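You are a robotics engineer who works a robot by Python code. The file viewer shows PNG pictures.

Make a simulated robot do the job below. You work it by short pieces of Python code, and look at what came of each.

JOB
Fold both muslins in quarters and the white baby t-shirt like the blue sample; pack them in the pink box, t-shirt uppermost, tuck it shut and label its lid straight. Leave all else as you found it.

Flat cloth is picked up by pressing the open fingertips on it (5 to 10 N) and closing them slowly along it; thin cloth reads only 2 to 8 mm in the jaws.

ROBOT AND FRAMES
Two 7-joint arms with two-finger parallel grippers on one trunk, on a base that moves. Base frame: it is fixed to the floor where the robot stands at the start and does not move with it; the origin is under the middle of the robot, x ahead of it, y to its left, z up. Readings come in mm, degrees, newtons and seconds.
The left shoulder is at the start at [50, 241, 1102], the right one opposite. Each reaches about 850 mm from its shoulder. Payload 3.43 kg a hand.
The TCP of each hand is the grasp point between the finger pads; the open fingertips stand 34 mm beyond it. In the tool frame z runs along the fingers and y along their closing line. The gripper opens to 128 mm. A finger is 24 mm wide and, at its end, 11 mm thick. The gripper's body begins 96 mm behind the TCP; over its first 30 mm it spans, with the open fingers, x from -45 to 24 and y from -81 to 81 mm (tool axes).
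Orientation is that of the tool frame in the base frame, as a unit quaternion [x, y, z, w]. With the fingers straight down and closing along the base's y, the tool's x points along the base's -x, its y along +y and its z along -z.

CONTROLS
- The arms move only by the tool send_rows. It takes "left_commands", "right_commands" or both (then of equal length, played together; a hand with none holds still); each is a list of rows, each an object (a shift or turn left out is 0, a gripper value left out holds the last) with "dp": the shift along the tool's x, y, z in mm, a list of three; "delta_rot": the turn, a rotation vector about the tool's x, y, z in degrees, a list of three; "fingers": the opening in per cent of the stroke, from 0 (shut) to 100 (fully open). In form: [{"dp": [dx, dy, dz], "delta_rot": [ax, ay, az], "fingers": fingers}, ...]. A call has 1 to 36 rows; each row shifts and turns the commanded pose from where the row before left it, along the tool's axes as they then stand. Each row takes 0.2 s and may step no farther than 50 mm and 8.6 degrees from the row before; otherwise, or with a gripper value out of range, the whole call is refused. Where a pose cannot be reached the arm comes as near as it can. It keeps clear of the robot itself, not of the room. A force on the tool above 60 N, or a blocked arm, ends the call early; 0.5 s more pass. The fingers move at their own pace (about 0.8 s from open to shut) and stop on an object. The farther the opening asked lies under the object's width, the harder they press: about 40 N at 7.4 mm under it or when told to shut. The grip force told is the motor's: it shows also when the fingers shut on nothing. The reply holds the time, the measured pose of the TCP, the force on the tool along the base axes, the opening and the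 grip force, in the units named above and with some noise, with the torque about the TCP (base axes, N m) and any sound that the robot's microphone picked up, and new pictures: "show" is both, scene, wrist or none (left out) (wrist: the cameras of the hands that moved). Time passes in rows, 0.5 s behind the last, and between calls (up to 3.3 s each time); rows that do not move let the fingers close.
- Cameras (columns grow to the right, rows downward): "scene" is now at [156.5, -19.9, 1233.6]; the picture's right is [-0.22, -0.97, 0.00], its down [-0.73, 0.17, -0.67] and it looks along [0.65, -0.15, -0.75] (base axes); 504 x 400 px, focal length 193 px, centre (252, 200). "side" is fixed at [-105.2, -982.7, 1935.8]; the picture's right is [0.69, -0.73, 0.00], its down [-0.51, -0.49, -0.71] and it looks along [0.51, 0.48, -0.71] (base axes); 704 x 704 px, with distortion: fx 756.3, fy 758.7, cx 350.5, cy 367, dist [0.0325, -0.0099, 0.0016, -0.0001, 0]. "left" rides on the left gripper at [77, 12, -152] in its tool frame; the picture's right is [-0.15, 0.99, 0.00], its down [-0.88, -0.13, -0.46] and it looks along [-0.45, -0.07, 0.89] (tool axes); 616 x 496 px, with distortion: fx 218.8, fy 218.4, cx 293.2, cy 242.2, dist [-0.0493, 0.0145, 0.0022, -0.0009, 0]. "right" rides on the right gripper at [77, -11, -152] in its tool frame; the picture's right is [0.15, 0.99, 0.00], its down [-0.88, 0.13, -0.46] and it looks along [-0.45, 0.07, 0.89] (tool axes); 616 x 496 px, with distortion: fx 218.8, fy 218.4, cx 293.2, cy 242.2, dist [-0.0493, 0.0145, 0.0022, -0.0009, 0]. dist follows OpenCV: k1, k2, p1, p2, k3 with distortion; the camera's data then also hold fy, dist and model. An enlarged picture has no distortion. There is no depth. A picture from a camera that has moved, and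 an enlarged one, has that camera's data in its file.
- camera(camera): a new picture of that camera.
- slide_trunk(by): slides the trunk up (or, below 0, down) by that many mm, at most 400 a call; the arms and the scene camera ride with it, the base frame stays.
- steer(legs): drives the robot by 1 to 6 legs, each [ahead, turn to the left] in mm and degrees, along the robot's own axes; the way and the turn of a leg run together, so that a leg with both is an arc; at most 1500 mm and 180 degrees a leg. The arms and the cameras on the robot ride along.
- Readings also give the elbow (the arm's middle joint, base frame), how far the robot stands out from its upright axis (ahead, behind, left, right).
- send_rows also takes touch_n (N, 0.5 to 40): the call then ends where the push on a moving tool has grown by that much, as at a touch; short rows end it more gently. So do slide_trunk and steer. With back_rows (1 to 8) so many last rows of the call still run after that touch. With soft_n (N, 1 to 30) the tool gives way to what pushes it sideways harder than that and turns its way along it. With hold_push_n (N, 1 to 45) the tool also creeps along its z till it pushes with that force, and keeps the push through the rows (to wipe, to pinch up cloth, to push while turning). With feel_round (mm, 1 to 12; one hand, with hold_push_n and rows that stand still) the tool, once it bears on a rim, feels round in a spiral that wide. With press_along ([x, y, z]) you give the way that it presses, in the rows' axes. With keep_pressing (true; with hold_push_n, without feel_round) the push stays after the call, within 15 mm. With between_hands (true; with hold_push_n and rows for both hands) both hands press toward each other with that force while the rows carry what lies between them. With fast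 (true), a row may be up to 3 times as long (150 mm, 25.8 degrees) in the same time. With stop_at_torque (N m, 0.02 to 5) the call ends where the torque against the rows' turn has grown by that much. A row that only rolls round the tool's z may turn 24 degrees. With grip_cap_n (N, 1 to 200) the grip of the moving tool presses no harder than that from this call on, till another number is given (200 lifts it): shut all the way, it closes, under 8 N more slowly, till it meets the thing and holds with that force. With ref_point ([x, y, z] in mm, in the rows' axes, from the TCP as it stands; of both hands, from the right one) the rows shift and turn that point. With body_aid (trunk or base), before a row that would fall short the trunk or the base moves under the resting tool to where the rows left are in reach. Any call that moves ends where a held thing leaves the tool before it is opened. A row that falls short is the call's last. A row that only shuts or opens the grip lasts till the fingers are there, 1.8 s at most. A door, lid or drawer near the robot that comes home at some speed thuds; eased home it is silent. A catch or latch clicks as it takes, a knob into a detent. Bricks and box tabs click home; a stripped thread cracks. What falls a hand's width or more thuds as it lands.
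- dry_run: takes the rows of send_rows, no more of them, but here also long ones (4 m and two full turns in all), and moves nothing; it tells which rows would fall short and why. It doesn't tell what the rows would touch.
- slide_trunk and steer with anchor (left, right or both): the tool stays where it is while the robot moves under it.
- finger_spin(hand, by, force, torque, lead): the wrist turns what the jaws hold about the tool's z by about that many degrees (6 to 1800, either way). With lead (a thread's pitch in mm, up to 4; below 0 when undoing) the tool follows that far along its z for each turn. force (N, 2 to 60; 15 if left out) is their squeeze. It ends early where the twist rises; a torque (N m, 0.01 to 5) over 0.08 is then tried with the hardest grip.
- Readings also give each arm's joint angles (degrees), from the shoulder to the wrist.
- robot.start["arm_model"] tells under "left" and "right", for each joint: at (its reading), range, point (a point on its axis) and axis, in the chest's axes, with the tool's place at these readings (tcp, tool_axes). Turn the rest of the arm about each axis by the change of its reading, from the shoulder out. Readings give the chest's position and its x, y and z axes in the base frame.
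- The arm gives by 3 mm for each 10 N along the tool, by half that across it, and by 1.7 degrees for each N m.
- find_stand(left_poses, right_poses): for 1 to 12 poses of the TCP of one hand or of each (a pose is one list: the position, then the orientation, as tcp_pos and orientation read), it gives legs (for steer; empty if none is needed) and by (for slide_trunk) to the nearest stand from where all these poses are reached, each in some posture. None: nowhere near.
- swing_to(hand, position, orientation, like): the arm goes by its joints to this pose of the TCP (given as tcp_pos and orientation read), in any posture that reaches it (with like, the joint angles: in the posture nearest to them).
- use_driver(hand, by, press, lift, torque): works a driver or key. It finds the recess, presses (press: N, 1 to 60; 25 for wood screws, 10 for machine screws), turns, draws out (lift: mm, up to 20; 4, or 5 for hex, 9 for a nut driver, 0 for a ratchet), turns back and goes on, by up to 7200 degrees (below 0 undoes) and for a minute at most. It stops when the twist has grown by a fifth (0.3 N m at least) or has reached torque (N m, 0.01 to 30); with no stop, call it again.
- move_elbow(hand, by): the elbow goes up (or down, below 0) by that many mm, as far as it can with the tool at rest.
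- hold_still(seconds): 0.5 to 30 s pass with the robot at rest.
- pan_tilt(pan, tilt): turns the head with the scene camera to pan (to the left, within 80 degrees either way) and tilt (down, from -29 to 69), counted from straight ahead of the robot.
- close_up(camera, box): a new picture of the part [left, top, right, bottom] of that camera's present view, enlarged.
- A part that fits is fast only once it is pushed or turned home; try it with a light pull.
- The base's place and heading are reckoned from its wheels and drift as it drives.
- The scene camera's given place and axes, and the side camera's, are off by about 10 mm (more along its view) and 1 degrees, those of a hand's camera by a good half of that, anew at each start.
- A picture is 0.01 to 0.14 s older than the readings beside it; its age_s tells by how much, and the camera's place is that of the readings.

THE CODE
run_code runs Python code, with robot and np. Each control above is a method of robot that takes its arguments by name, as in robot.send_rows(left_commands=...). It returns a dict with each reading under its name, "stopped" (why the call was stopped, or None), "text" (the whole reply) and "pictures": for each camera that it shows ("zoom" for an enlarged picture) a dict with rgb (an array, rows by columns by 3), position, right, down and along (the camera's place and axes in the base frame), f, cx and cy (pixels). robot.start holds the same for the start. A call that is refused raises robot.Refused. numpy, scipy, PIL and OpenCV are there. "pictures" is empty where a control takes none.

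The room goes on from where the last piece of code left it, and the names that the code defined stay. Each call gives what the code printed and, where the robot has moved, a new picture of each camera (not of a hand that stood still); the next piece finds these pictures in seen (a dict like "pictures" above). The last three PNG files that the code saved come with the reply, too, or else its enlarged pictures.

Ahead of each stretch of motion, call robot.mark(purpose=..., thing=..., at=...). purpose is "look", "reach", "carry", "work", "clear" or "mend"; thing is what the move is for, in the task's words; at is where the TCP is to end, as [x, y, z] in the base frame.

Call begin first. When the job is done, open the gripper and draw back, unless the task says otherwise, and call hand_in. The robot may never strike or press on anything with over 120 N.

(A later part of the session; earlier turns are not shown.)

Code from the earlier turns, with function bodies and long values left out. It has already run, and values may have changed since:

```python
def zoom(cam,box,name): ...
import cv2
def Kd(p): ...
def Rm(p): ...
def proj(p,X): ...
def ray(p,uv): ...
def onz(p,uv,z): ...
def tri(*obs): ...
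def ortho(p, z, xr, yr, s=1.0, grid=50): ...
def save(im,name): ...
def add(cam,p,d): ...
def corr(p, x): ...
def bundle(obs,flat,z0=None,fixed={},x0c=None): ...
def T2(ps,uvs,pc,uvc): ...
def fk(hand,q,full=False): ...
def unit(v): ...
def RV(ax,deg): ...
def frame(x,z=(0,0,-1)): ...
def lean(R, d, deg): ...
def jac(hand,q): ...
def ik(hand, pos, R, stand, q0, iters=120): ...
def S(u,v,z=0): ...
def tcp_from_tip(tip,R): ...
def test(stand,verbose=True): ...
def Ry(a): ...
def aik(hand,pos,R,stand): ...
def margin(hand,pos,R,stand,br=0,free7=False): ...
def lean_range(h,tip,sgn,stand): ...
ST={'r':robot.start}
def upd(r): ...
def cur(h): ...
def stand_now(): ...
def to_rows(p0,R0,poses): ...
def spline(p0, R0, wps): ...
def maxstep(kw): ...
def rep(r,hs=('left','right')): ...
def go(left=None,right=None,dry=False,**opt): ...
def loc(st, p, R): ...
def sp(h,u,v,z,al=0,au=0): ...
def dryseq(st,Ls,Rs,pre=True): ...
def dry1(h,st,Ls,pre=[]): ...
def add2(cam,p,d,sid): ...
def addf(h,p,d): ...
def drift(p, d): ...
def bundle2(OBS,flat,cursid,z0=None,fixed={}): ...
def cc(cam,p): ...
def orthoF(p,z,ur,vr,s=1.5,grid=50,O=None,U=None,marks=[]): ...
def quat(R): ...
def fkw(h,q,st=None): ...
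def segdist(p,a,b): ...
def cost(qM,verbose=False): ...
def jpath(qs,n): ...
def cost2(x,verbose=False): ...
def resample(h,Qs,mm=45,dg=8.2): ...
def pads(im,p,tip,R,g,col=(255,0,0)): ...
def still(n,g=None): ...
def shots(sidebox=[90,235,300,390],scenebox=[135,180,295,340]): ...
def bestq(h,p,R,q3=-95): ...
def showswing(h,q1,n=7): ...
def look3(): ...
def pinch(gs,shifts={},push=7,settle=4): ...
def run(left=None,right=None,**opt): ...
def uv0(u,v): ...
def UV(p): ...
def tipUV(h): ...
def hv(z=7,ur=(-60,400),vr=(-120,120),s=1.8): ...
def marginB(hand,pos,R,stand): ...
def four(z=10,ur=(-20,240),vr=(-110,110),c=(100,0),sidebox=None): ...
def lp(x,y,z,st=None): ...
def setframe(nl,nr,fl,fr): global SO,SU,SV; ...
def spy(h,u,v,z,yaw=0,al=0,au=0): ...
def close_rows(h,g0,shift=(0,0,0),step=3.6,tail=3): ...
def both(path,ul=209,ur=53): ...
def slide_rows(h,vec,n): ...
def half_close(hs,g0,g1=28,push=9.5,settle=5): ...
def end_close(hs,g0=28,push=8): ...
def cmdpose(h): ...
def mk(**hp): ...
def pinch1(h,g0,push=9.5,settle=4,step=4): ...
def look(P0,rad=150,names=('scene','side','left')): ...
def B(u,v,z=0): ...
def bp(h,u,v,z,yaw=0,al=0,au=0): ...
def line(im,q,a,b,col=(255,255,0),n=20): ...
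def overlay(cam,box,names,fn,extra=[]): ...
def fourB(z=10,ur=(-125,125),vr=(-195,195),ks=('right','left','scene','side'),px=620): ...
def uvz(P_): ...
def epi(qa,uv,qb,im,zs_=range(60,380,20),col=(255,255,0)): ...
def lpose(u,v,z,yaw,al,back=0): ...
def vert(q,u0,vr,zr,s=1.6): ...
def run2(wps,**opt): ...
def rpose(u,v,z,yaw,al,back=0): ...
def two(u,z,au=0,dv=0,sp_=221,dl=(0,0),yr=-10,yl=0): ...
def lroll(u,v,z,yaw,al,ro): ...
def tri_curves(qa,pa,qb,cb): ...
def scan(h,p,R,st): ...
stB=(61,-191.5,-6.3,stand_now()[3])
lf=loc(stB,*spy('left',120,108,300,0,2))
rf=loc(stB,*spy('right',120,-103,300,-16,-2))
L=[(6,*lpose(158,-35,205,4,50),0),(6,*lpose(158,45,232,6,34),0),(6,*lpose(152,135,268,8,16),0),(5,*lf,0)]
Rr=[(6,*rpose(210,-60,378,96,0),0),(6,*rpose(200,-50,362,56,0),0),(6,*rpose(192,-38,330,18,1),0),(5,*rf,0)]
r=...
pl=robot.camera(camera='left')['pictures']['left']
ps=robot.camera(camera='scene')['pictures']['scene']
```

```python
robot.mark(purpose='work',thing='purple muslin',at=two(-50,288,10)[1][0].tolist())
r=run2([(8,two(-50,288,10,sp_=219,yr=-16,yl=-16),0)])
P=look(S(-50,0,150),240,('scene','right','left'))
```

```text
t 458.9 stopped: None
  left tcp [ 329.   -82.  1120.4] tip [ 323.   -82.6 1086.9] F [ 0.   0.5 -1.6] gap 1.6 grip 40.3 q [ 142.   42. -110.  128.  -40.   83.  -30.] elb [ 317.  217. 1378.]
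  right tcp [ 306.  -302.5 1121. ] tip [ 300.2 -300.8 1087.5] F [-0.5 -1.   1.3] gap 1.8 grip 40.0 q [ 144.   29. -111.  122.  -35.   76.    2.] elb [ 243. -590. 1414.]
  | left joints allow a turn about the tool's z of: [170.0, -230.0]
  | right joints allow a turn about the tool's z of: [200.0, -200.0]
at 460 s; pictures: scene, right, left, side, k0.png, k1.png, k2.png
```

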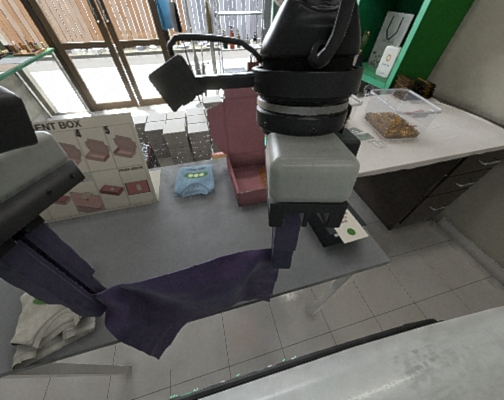

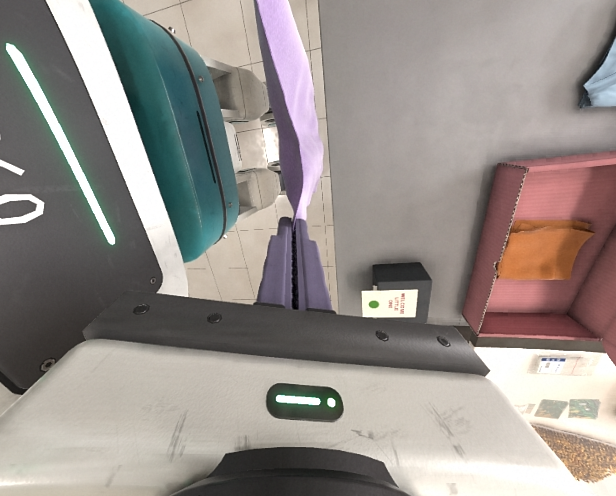

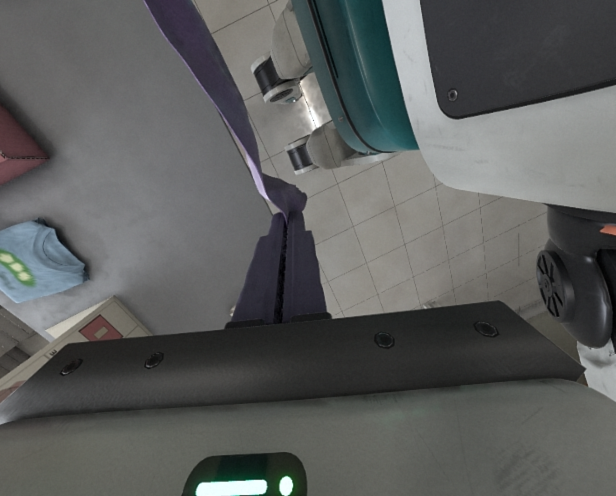

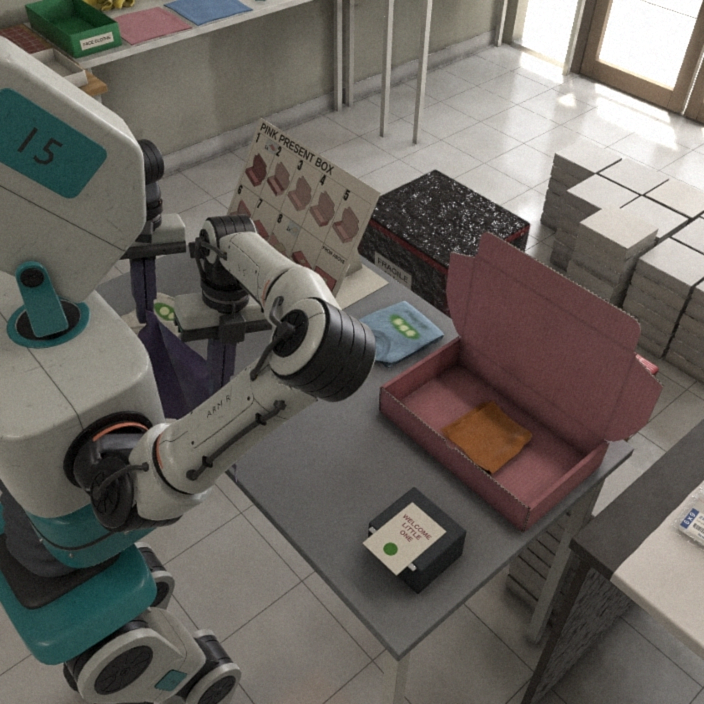

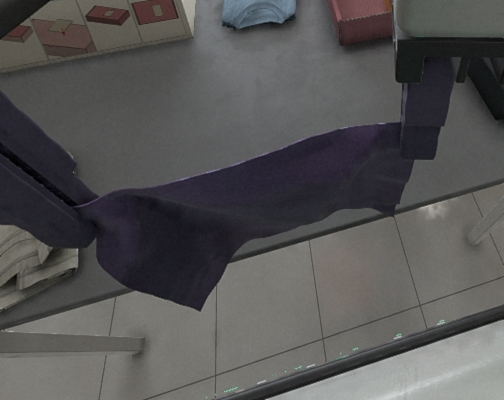

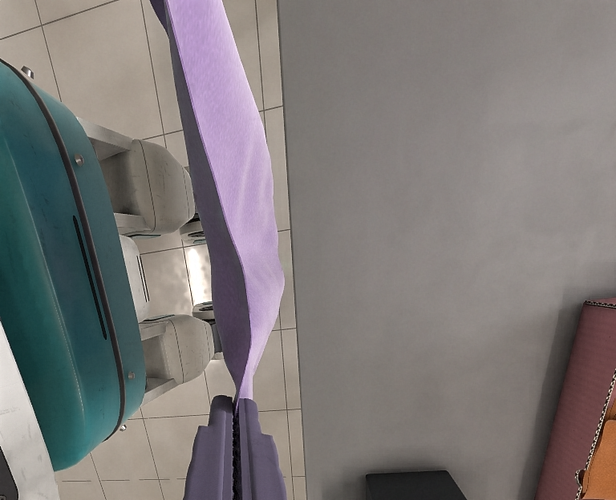

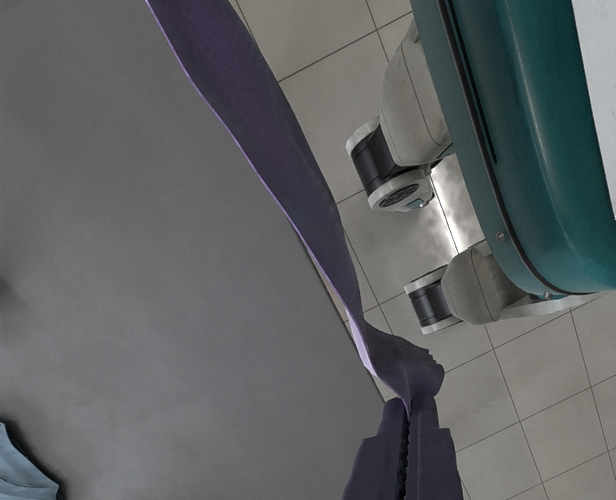

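```python
robot.mark(purpose='work',thing='purple muslin',at=two(60,112,5)[1][0].tolist())
r=run2([(3,two(-72,255,14,sp_=220,yr=-16,yl=-20),0),(5,two(-60,165,14,sp_=220,yr=-15,yl=-20),0),(5,two(10,120,8,sp_=220,yr=-10,yl=-16),0),(3,two(60,112,5,sp_=220,yr=-8,yl=-12),0)])
P=look(S(0,0,30),220,('scene','right','left'))
```

```text
t 463.8 stopped: None
  left tcp [436.3 -92.9 946. ] tip [433.3 -93.7 912.1] F [-0.2 -1.  -1.4] gap 1.6 grip 40.0 q [ 120.   34. -126.  119.  -70.   62.  -30.] elb [ 394.  174. 1314.]
  right tcp [ 413.5 -313.6  945.5] tip [ 410.8 -312.   911.6] F [-0.2  0.5  0.8] gap 1.8 grip 40.1 q [ 123.   20. -130.  115.  -61.   54.   -9.] elb [ 331. -555. 1345.]
  | left joints allow a turn about the tool's z of: [140.0, -210.0]
  | right joints allow a turn about the tool's z of: [200.0, -170.0]
at 465 s; pictures: scene, right, left, side, k0.png, k1.png, k2.png
```

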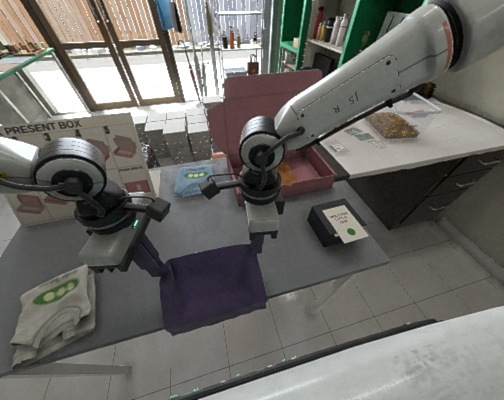

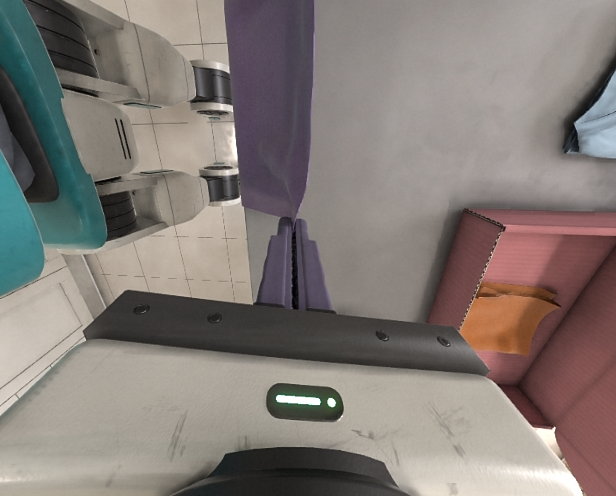

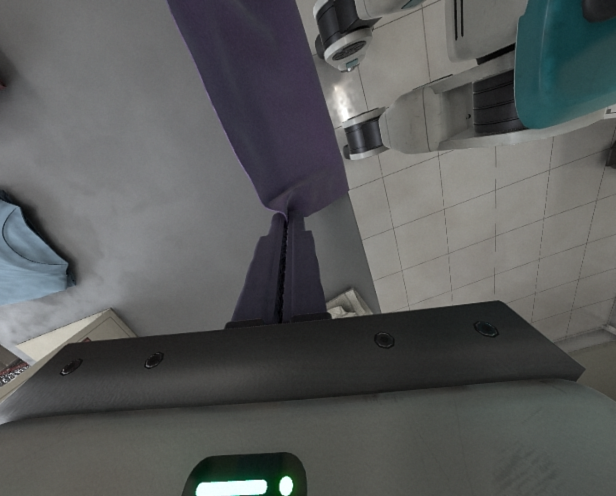

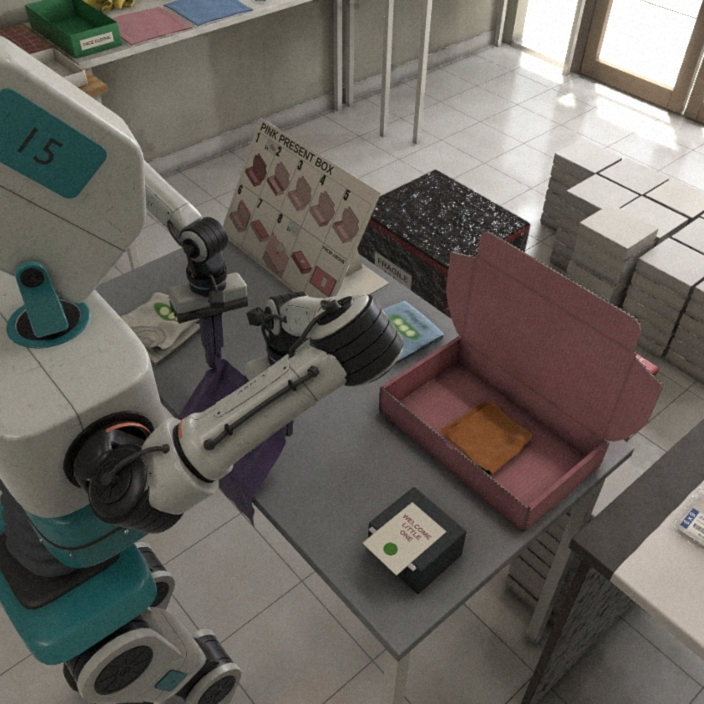

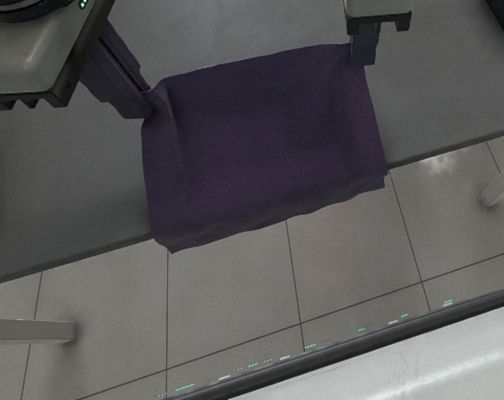

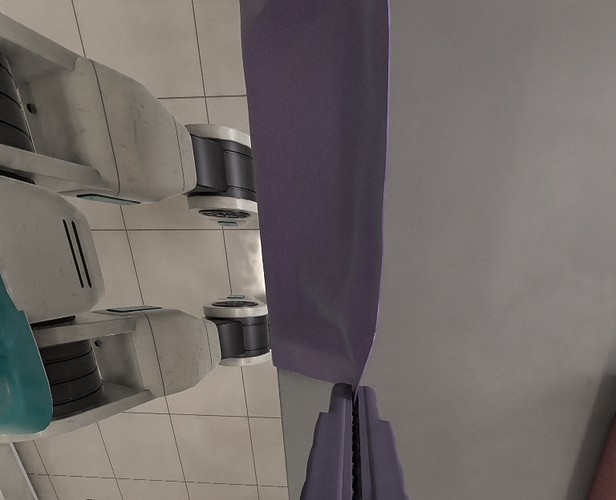

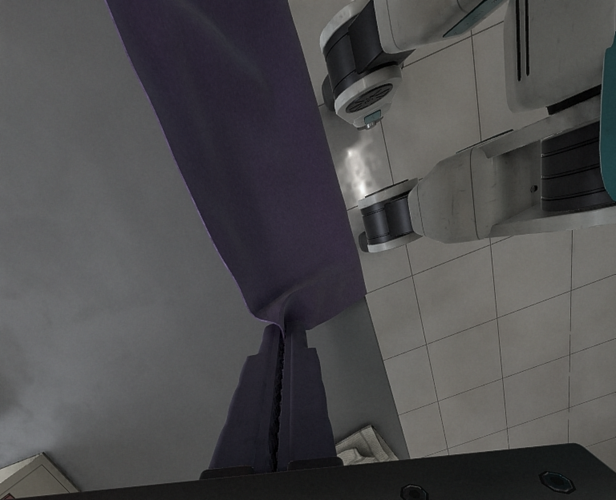

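```python
robot.mark(purpose='work',thing='purple muslin',at=two(215,100,0)[1][0].tolist())
r=run2([(4,two(125,104,2,sp_=220,yr=-5,yl=-8),0),(6,two(218,100,0,sp_=220,yr=0,yl=-4),0)])
P=four(1,(-20,260),(-160,160))
```

```text
t 467.1 stopped: None
  left tcp [ 589.8 -108.3  933.3] tip [ 589.7 -109.6  899.3] F [-0.6  0.2 -1. ] gap 1.6 grip 40.1 q [ 111.   25. -125.   86.  -66.   65.  -43.] elb [ 426.  125. 1282.]
  right tcp [ 566.5 -329.2  933.2] tip [ 566.5 -328.2  899.2] F [ 0.1 -1.3  0.5] gap 1.8 grip 39.8 q [ 111.   14. -127.   81.  -61.   63.  -37.] elb [ 368. -528. 1289.]
  | left joints allow a turn about the tool's z of: [130.0, -220.0]
  | right joints allow a turn about the tool's z of: [220.0, -140.0]
at 467 s; pictures: scene, right, left, side, k1.png, k2.png, o1.png
```

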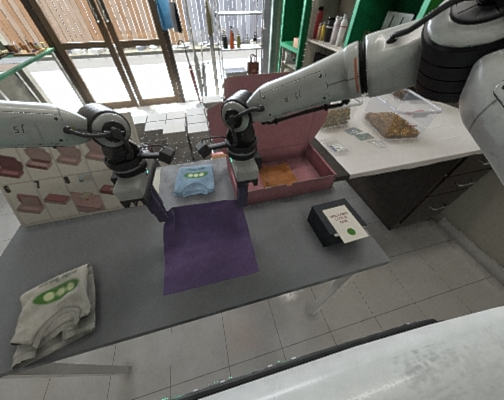

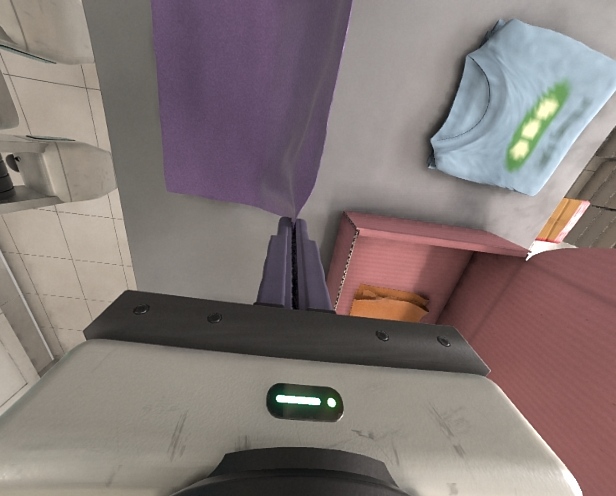

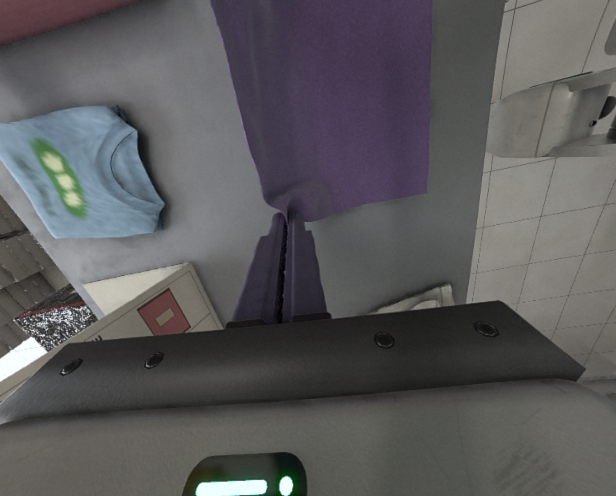

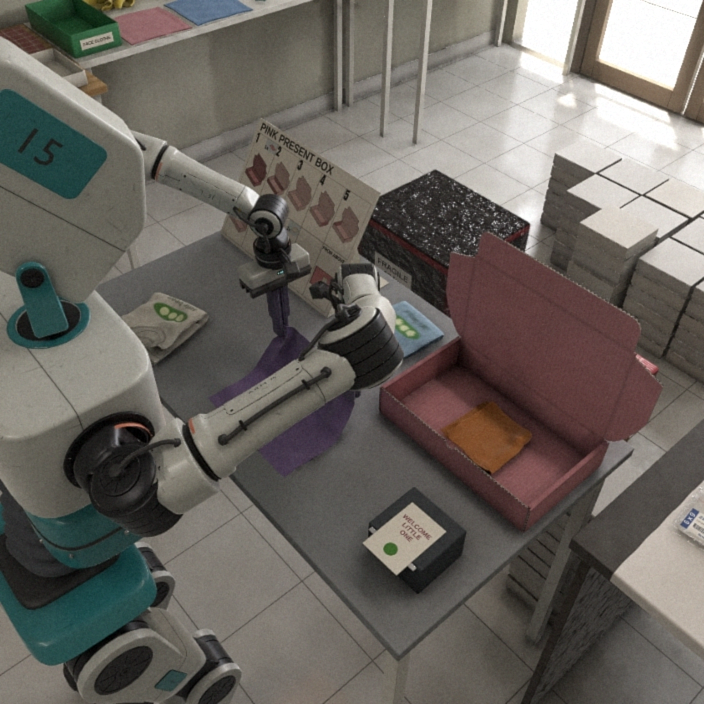

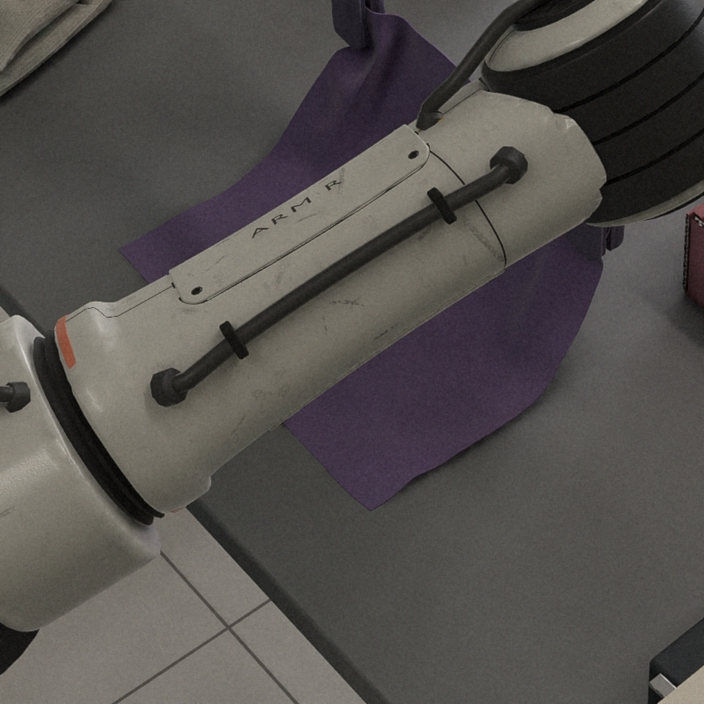

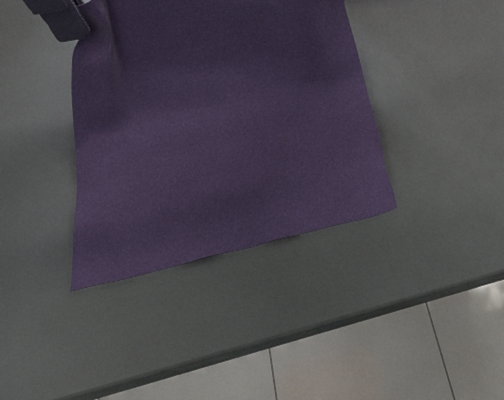

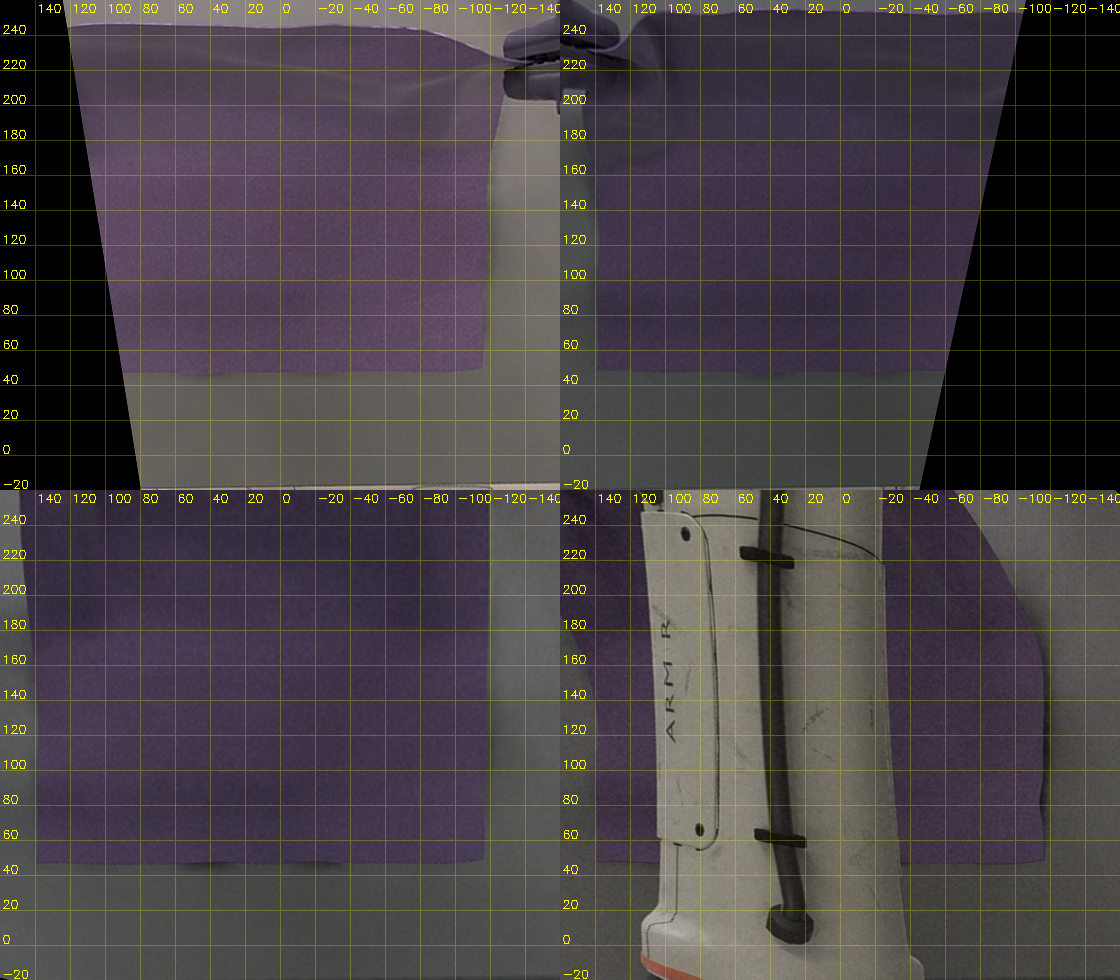

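```python
robot.mark(purpose='work',thing='purple muslin',at=two(90,26,-22)[1][0].tolist())
r=run2([(4,two(176,100,-4,0,221,yr=0,yl=-2),0),(4,two(138,82,-12,0,222,yr=0),0),(4,two(106,52,-19,0,222,yr=0),0),(3,two(90,26,-22,0,222,yr=0),0)])
P=four(3,(0,200),(-150,160))
```

```text
t 470.7 stopped: None
  left tcp [450.1 -92.7 856.9] tip [462.6 -95.1 825.4] F [ 0.8 -1.  -0.6] gap 1.6 grip 40.4 q [ 100.   36. -128.  134. -132.   66.   20.] elb [ 417.  180. 1224.]
  right tcp [ 426.6 -316.3  856.5] tip [ 439.5 -316.2  825. ] F [ 0.7 -0.1 -0.6] gap 1.8 grip 40.1 q [ 105.   19. -130.  128. -127.   61.   32.] elb [ 368. -555. 1256.]
  | left joints allow a turn about the tool's z of: [210.0, -210.0]
  | right joints allow a turn about the tool's z of: [200.0, -220.0]
at 471 s; pictures: scene, right, left, side, k1.png, k2.png, o1.png
```

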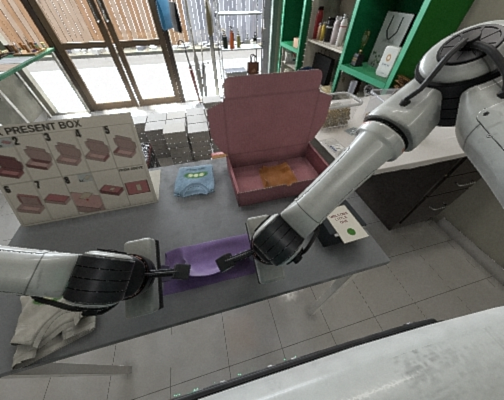

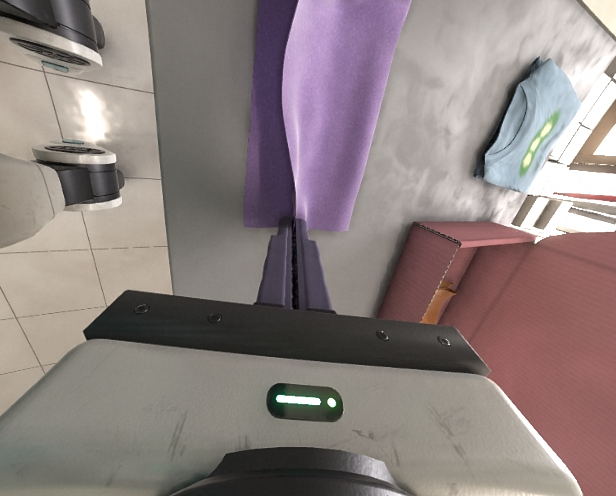

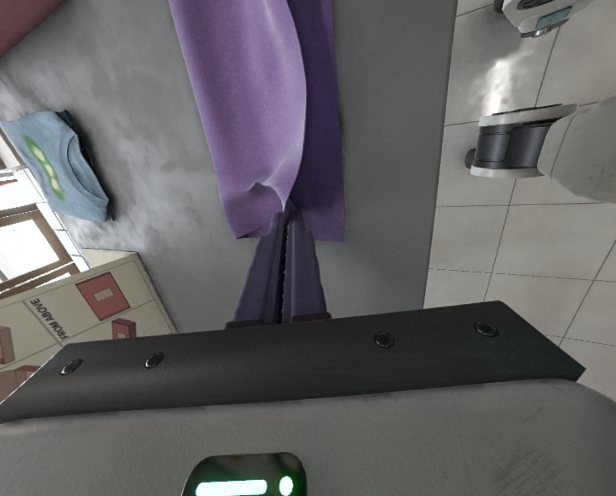

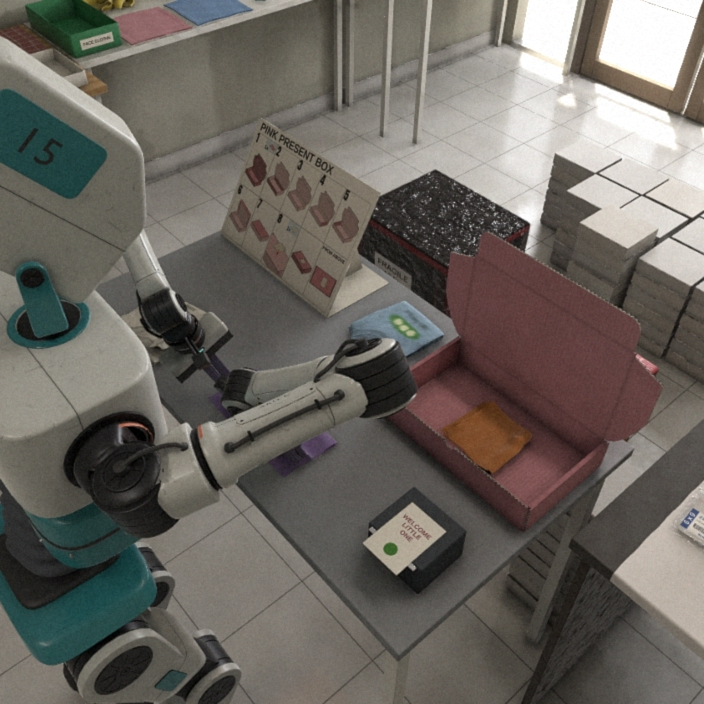

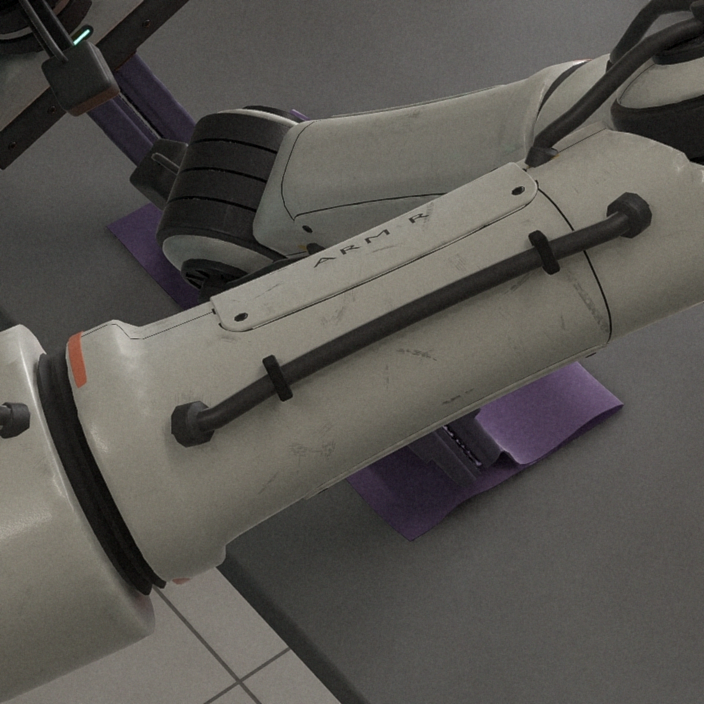

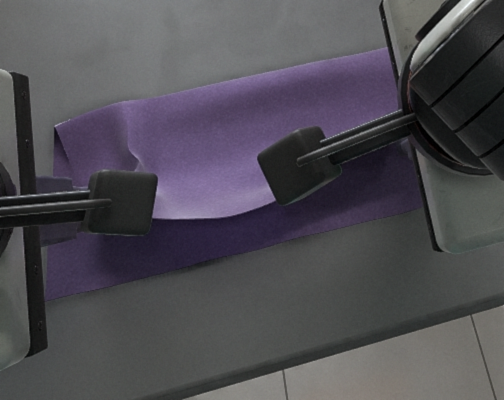

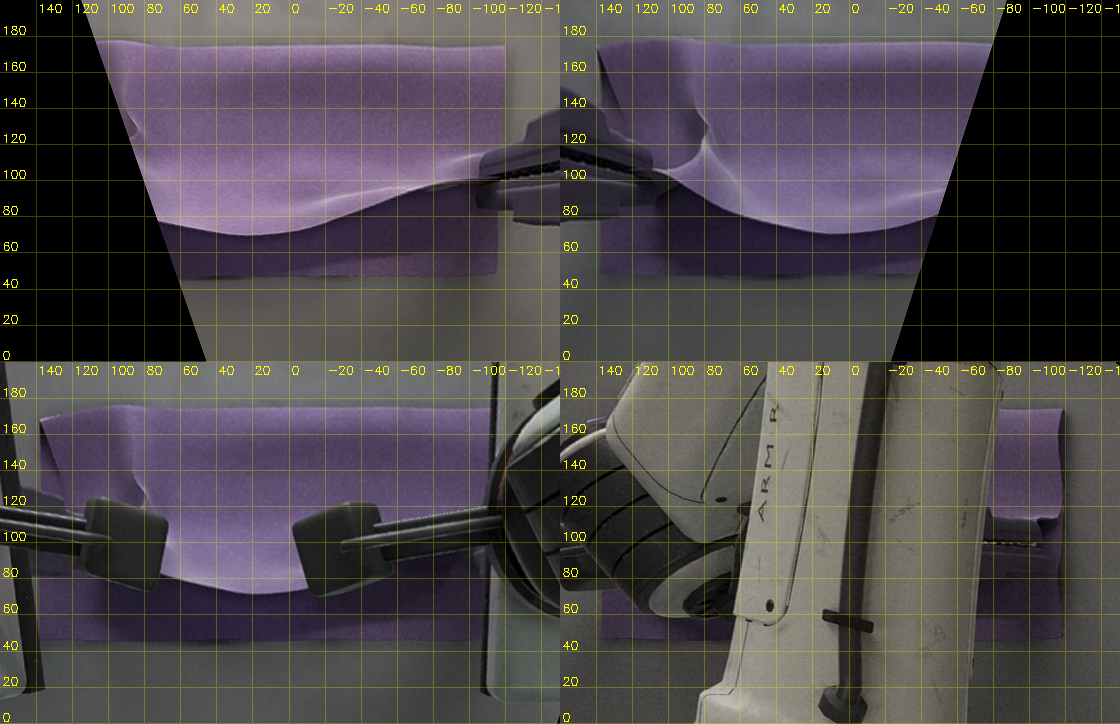

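```python
z=zoom('left',[200,130,360,260],'k0.png'); save(np.clip(z['rgb']*1.4,0,255).astype(np.uint8),'k0.png')
z=zoom('right',[220,150,380,270],'k1.png')
z=zoom('scene',[150,230,215,300],'k2.png'); save(np.clip(z['rgb']*1.6,0,255).astype(np.uint8),'k2.png')
```

```text
at 471 s; pictures: k0.png, k1.png, k2.png
```

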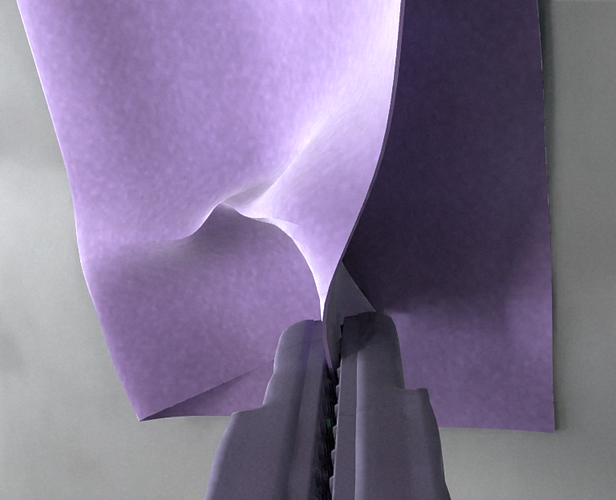

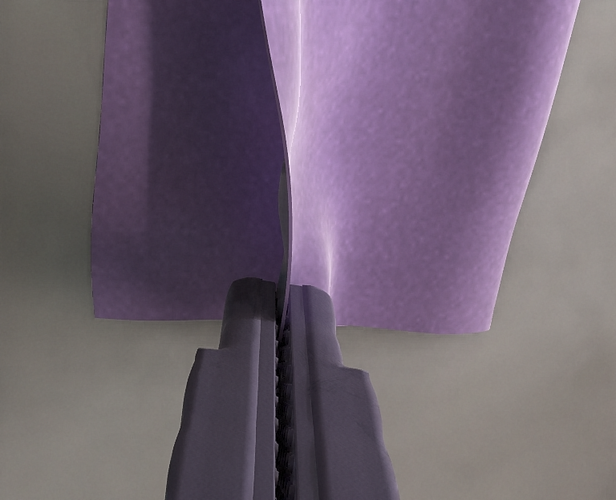

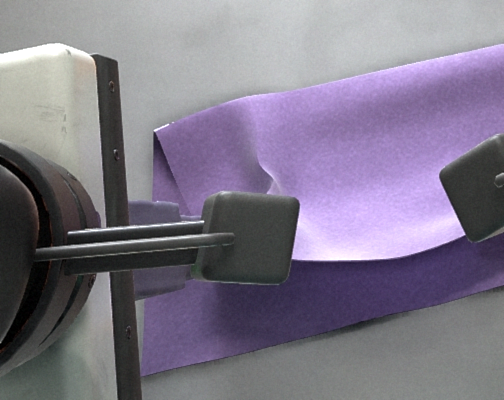

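```python
robot.mark(purpose='work',thing='purple muslin',at=spy('left',82,126,22,0,-9,-24)[0].tolist())
r=run(left=[(4,*spy('left',88,121,36,0,-6,-23),0),(3,*spy('left',82,126,24,0,-9,-24),0)],right=[(4,*spy('right',86,-109.5,24,0,-2,-23),0),(3,*spy('right',82,-109.5,20,0,-2,-24),0)])
P=four(3,(0,200),(-150,160))
z=zoom('left',[200,130,360,260],'k1.png'); save(np.clip(z['rgb']*1.4,0,255).astype(np.uint8),'k1.png')
```

```text
t 473.2 stopped: None
  left tcp [442.5 -85.6 854.4] tip [456.8 -81.8 823.8] F [ 0.7 -1.9  0.4] gap 1.6 grip 39.9 q [  98.   26. -127.  132. -128.   78.   28.] elb [ 437.  130. 1220.]
  right tcp [ 418.  -315.3  850.6] tip [ 431.9 -315.6  819.6] F [ 0.1 -0.1 -1.3] gap 1.8 grip 39.8 q [ 103.   17. -131.  130. -131.   64.   36.] elb [ 373. -547. 1247.]
  | left joints allow a turn about the tool's z of: [220.0, -190.0]
  | right joints allow a turn about the tool's z of: [190.0, -230.0]
at 473 s; pictures: scene, right, left, side, k2.png, o1.png, k1.png
```

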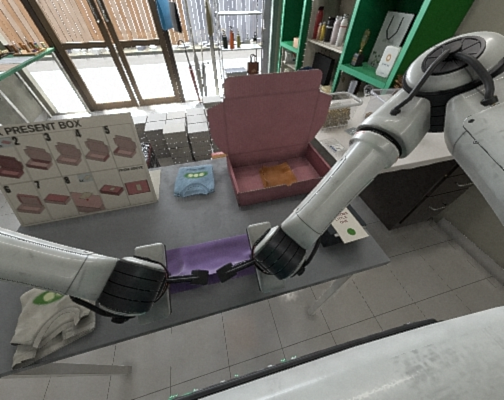

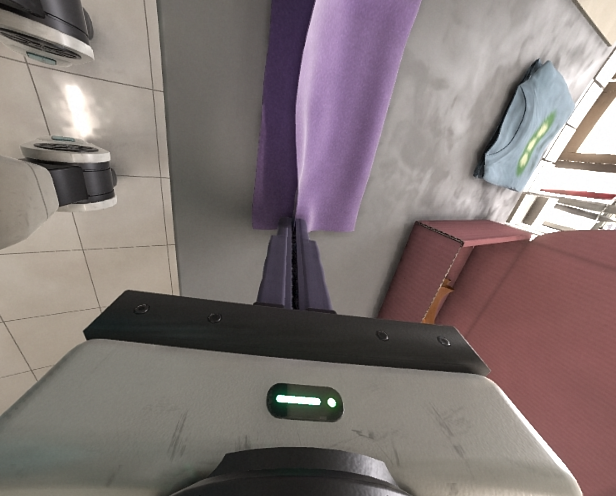

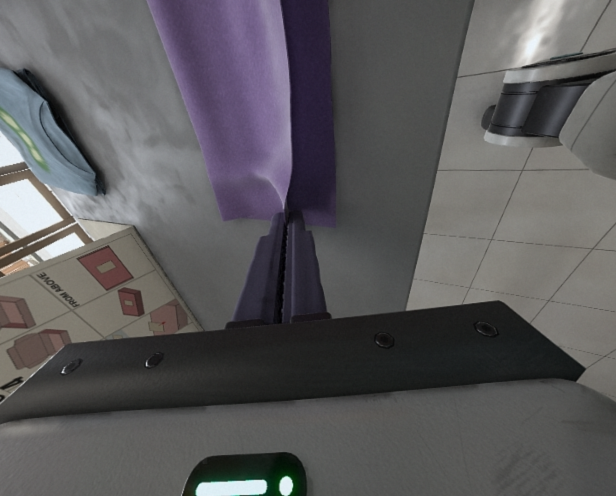

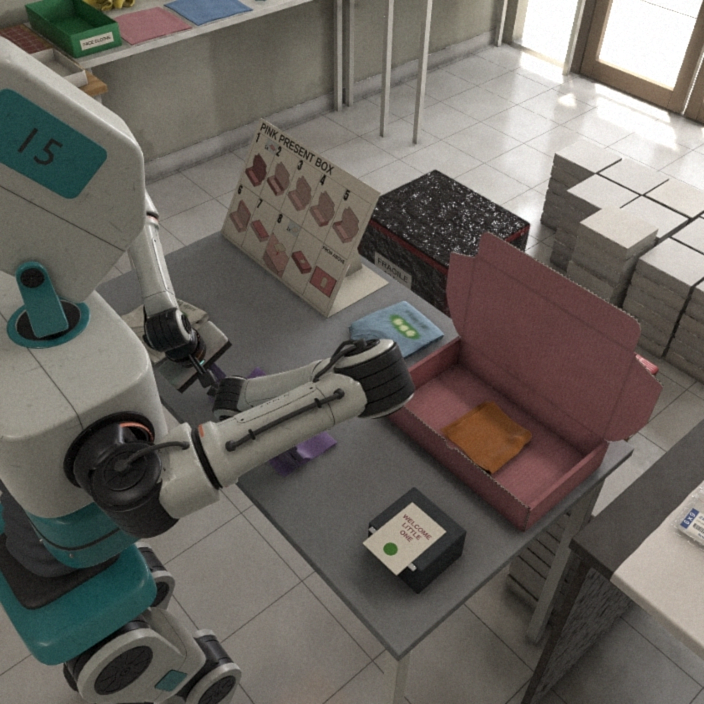

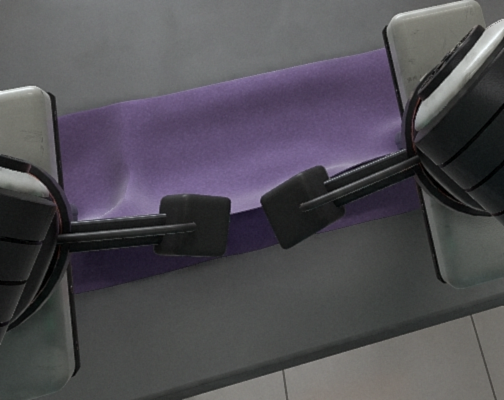

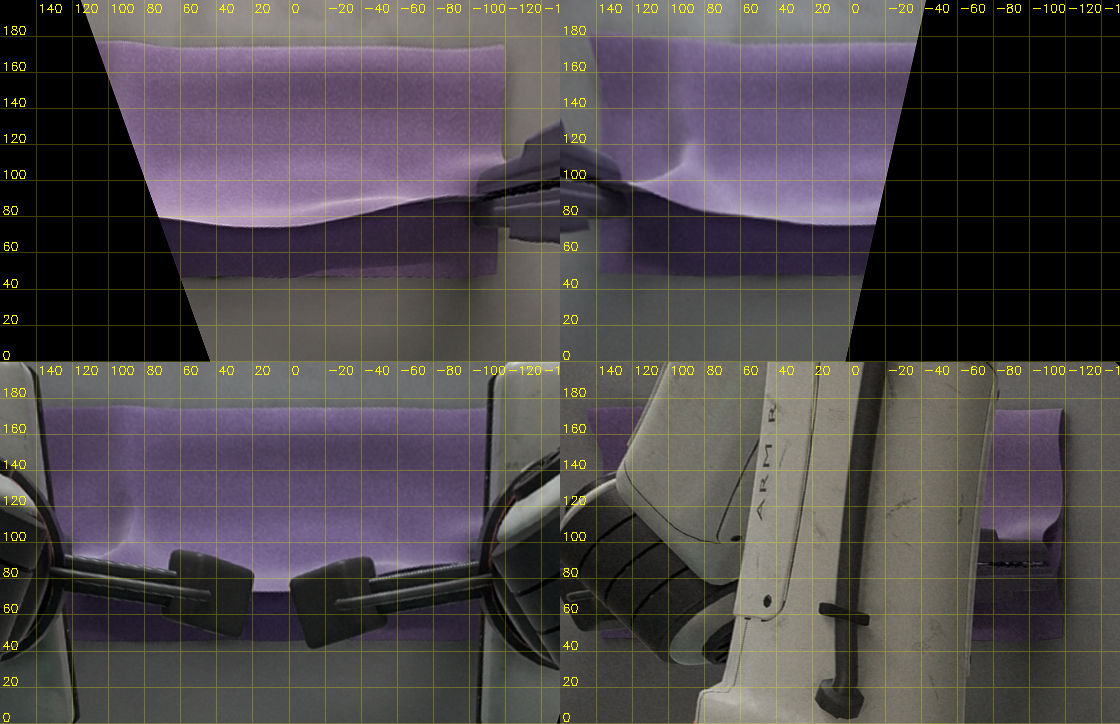

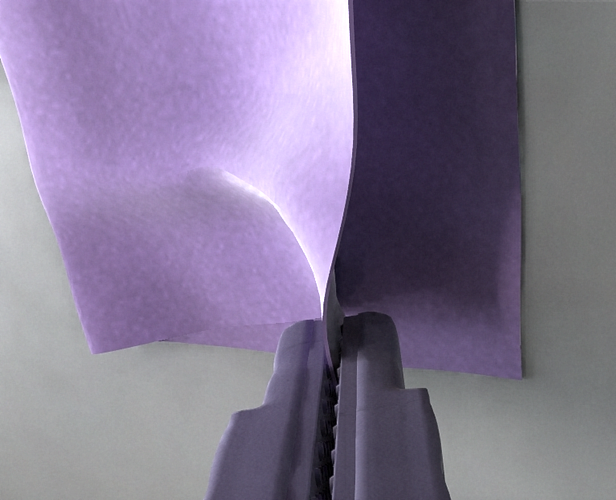

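```python
robot.mark(purpose='work',thing='purple muslin',at=spy('left',70,128,14,0,-9,-25)[0].tolist())
r=run(left=[(4,*spy('left',69,128,15,0,-9,-25),0)],right=[(4,*spy('right',75,-109.5,14,0,-2,-25),0)])
P=four(3,(0,200),(-150,160))
z=zoom('left',[200,130,360,260],'k1.png'); save(np.clip(z['rgb']*1.4,0,255).astype(np.uint8),'k1.png')
```

```text
t 474.5 stopped: None
  left tcp [429.6 -81.5 844.8] tip [444.1 -77.7 814.3] F [ 1.5 -1.5 -0.2] gap 1.6 grip 39.9 q [  97.   24. -129.  134. -131.   80.   32.] elb [ 440.  123. 1212.]
  right tcp [ 410.4 -314.4  844. ] tip [ 424.8 -314.7  813.2] F [-0.6  0.4 -0.3] gap 1.8 grip 40.0 q [ 101.   16. -132.  131. -134.   66.   39.] elb [ 376. -544. 1237.]
  | left joints allow a turn about the tool's z of: [220.0, -190.0]
  | right joints allow a turn about the tool's z of: [190.0, -230.0]
at 474 s; pictures: scene, right, left, side, k2.png, o1.png, k1.png
```

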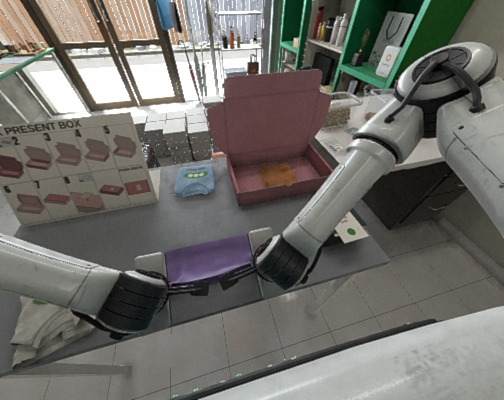

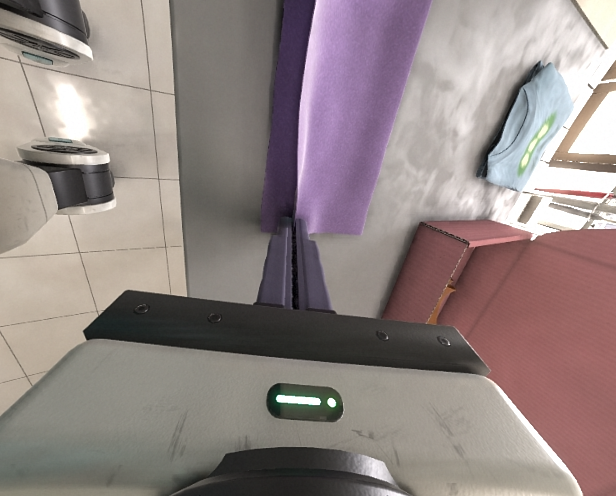

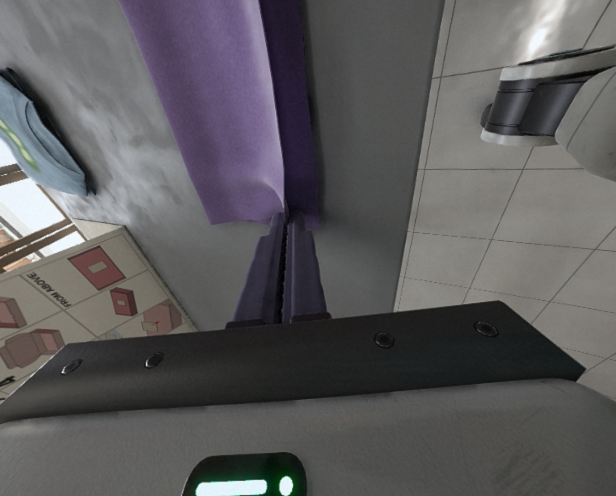

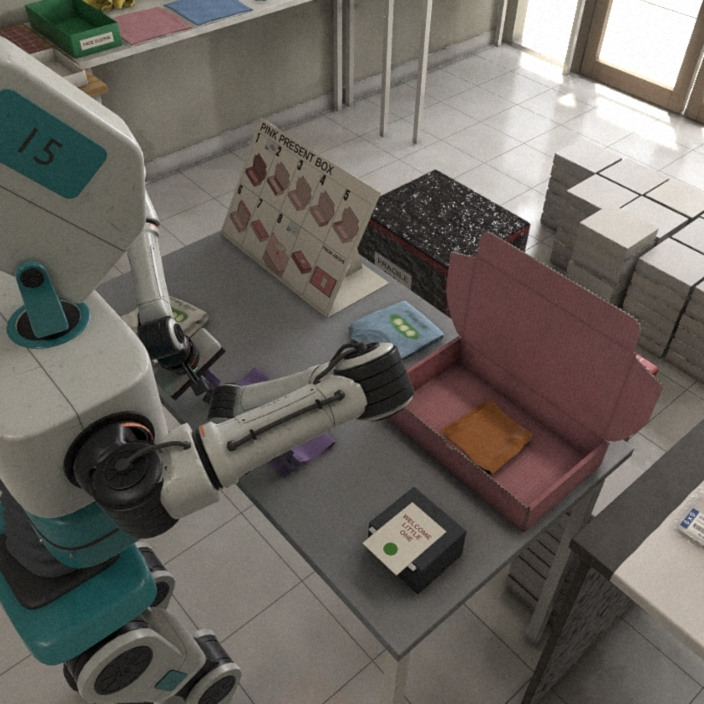

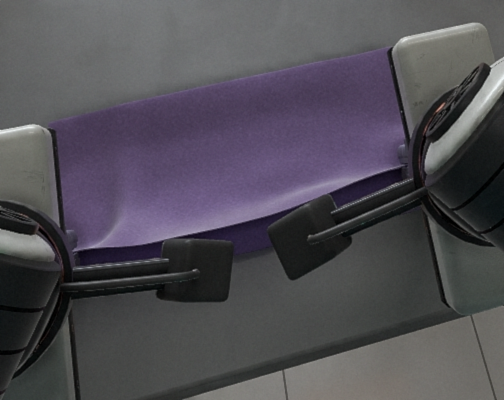

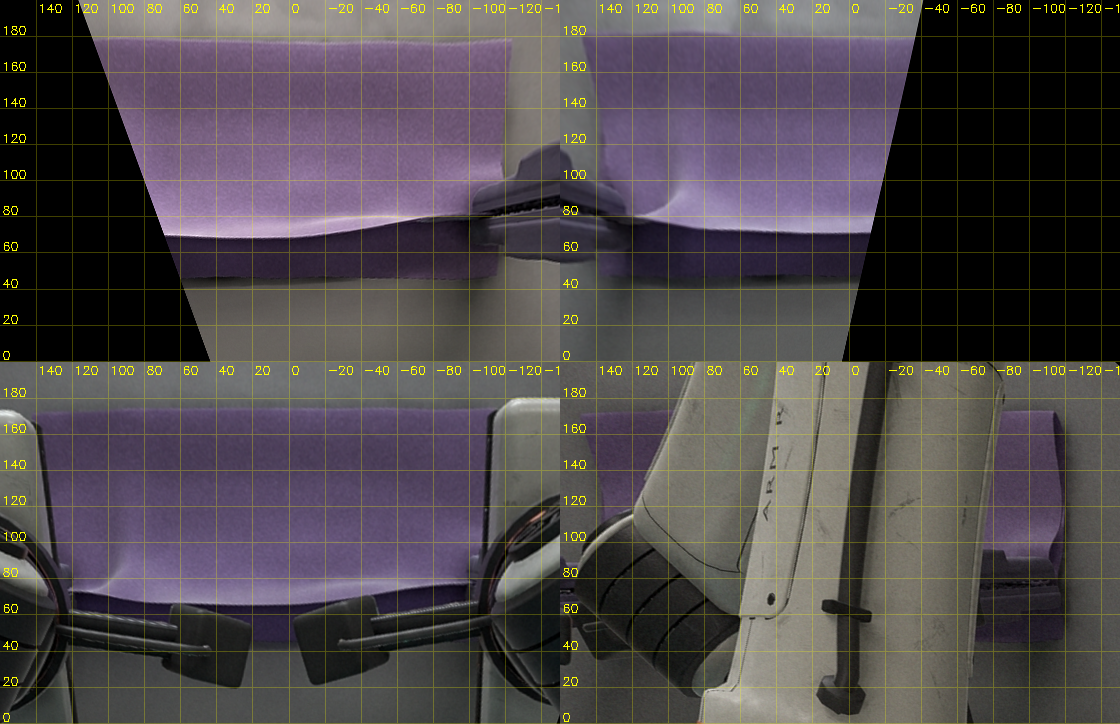

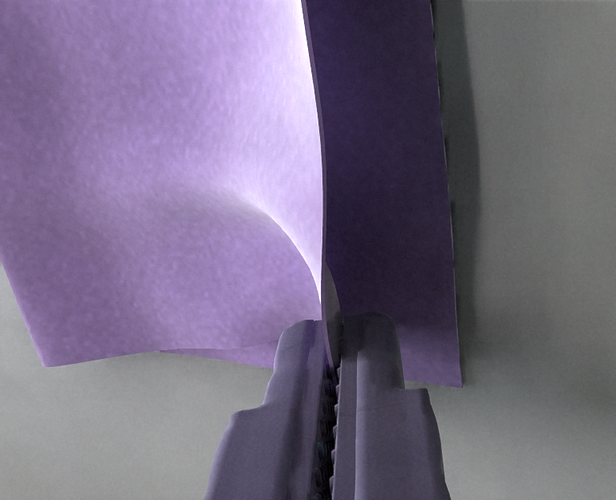

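```python
robot.mark(purpose='clear',thing='purple muslin',at=spy('right',110,11,70,-90)[0].tolist())
L=[(2,*spy('left',66,128,15,0,-9,-25),0),(3,*spy('left',62,128,18,0,-8,-24),16),(4,*spy('left',58,138,56,0,0,-12),24),(6,*sp('left',120,230,115,8),24),(4,*sp('left',150,270,135,12),24)]
R_=[(2,*spy('right',71,-109.5,14,0,-2,-25),0),(3,*spy('right',67,-109.5,17,0,-2,-24),16),(4,*spy('right',64,-118,55,0,-2,-12),24),(6,*spy('right',95,-50,80,-48,-1,-4),56),(4,*spy('right',110,11,70,-78),76)]
r=run(left=L,right=R_)
if r: P=four(2,(0,220),(-150,170))
```

```text
t 478.9 stopped: None
  left tcp [538.6  62.4 967.8] tip [538.   55.4 934.5] F [ 0.2 -1.2 -1.1] gap 23.7 grip 0.1 q [ 115.   64. -120.  104.  -72.   73.  -56.] elb [ 311.  296. 1247.]
  right tcp [ 471.6 -198.1  903.3] tip [ 471.5 -198.2  869.3] F [-0.5 -0.7  0.6] gap 75.9 grip 0.1 q [ 104.    1. -116.   91.  -74.   66.   71.] elb [ 390. -460. 1260.]
  | left joints allow a turn about the tool's z of: [110.0, -230.0]
  | right joints allow a turn about the tool's z of: [110.0, -240.0]
at 479 s; pictures: scene, right, left, side, k1.png, k2.png, o1.png
```

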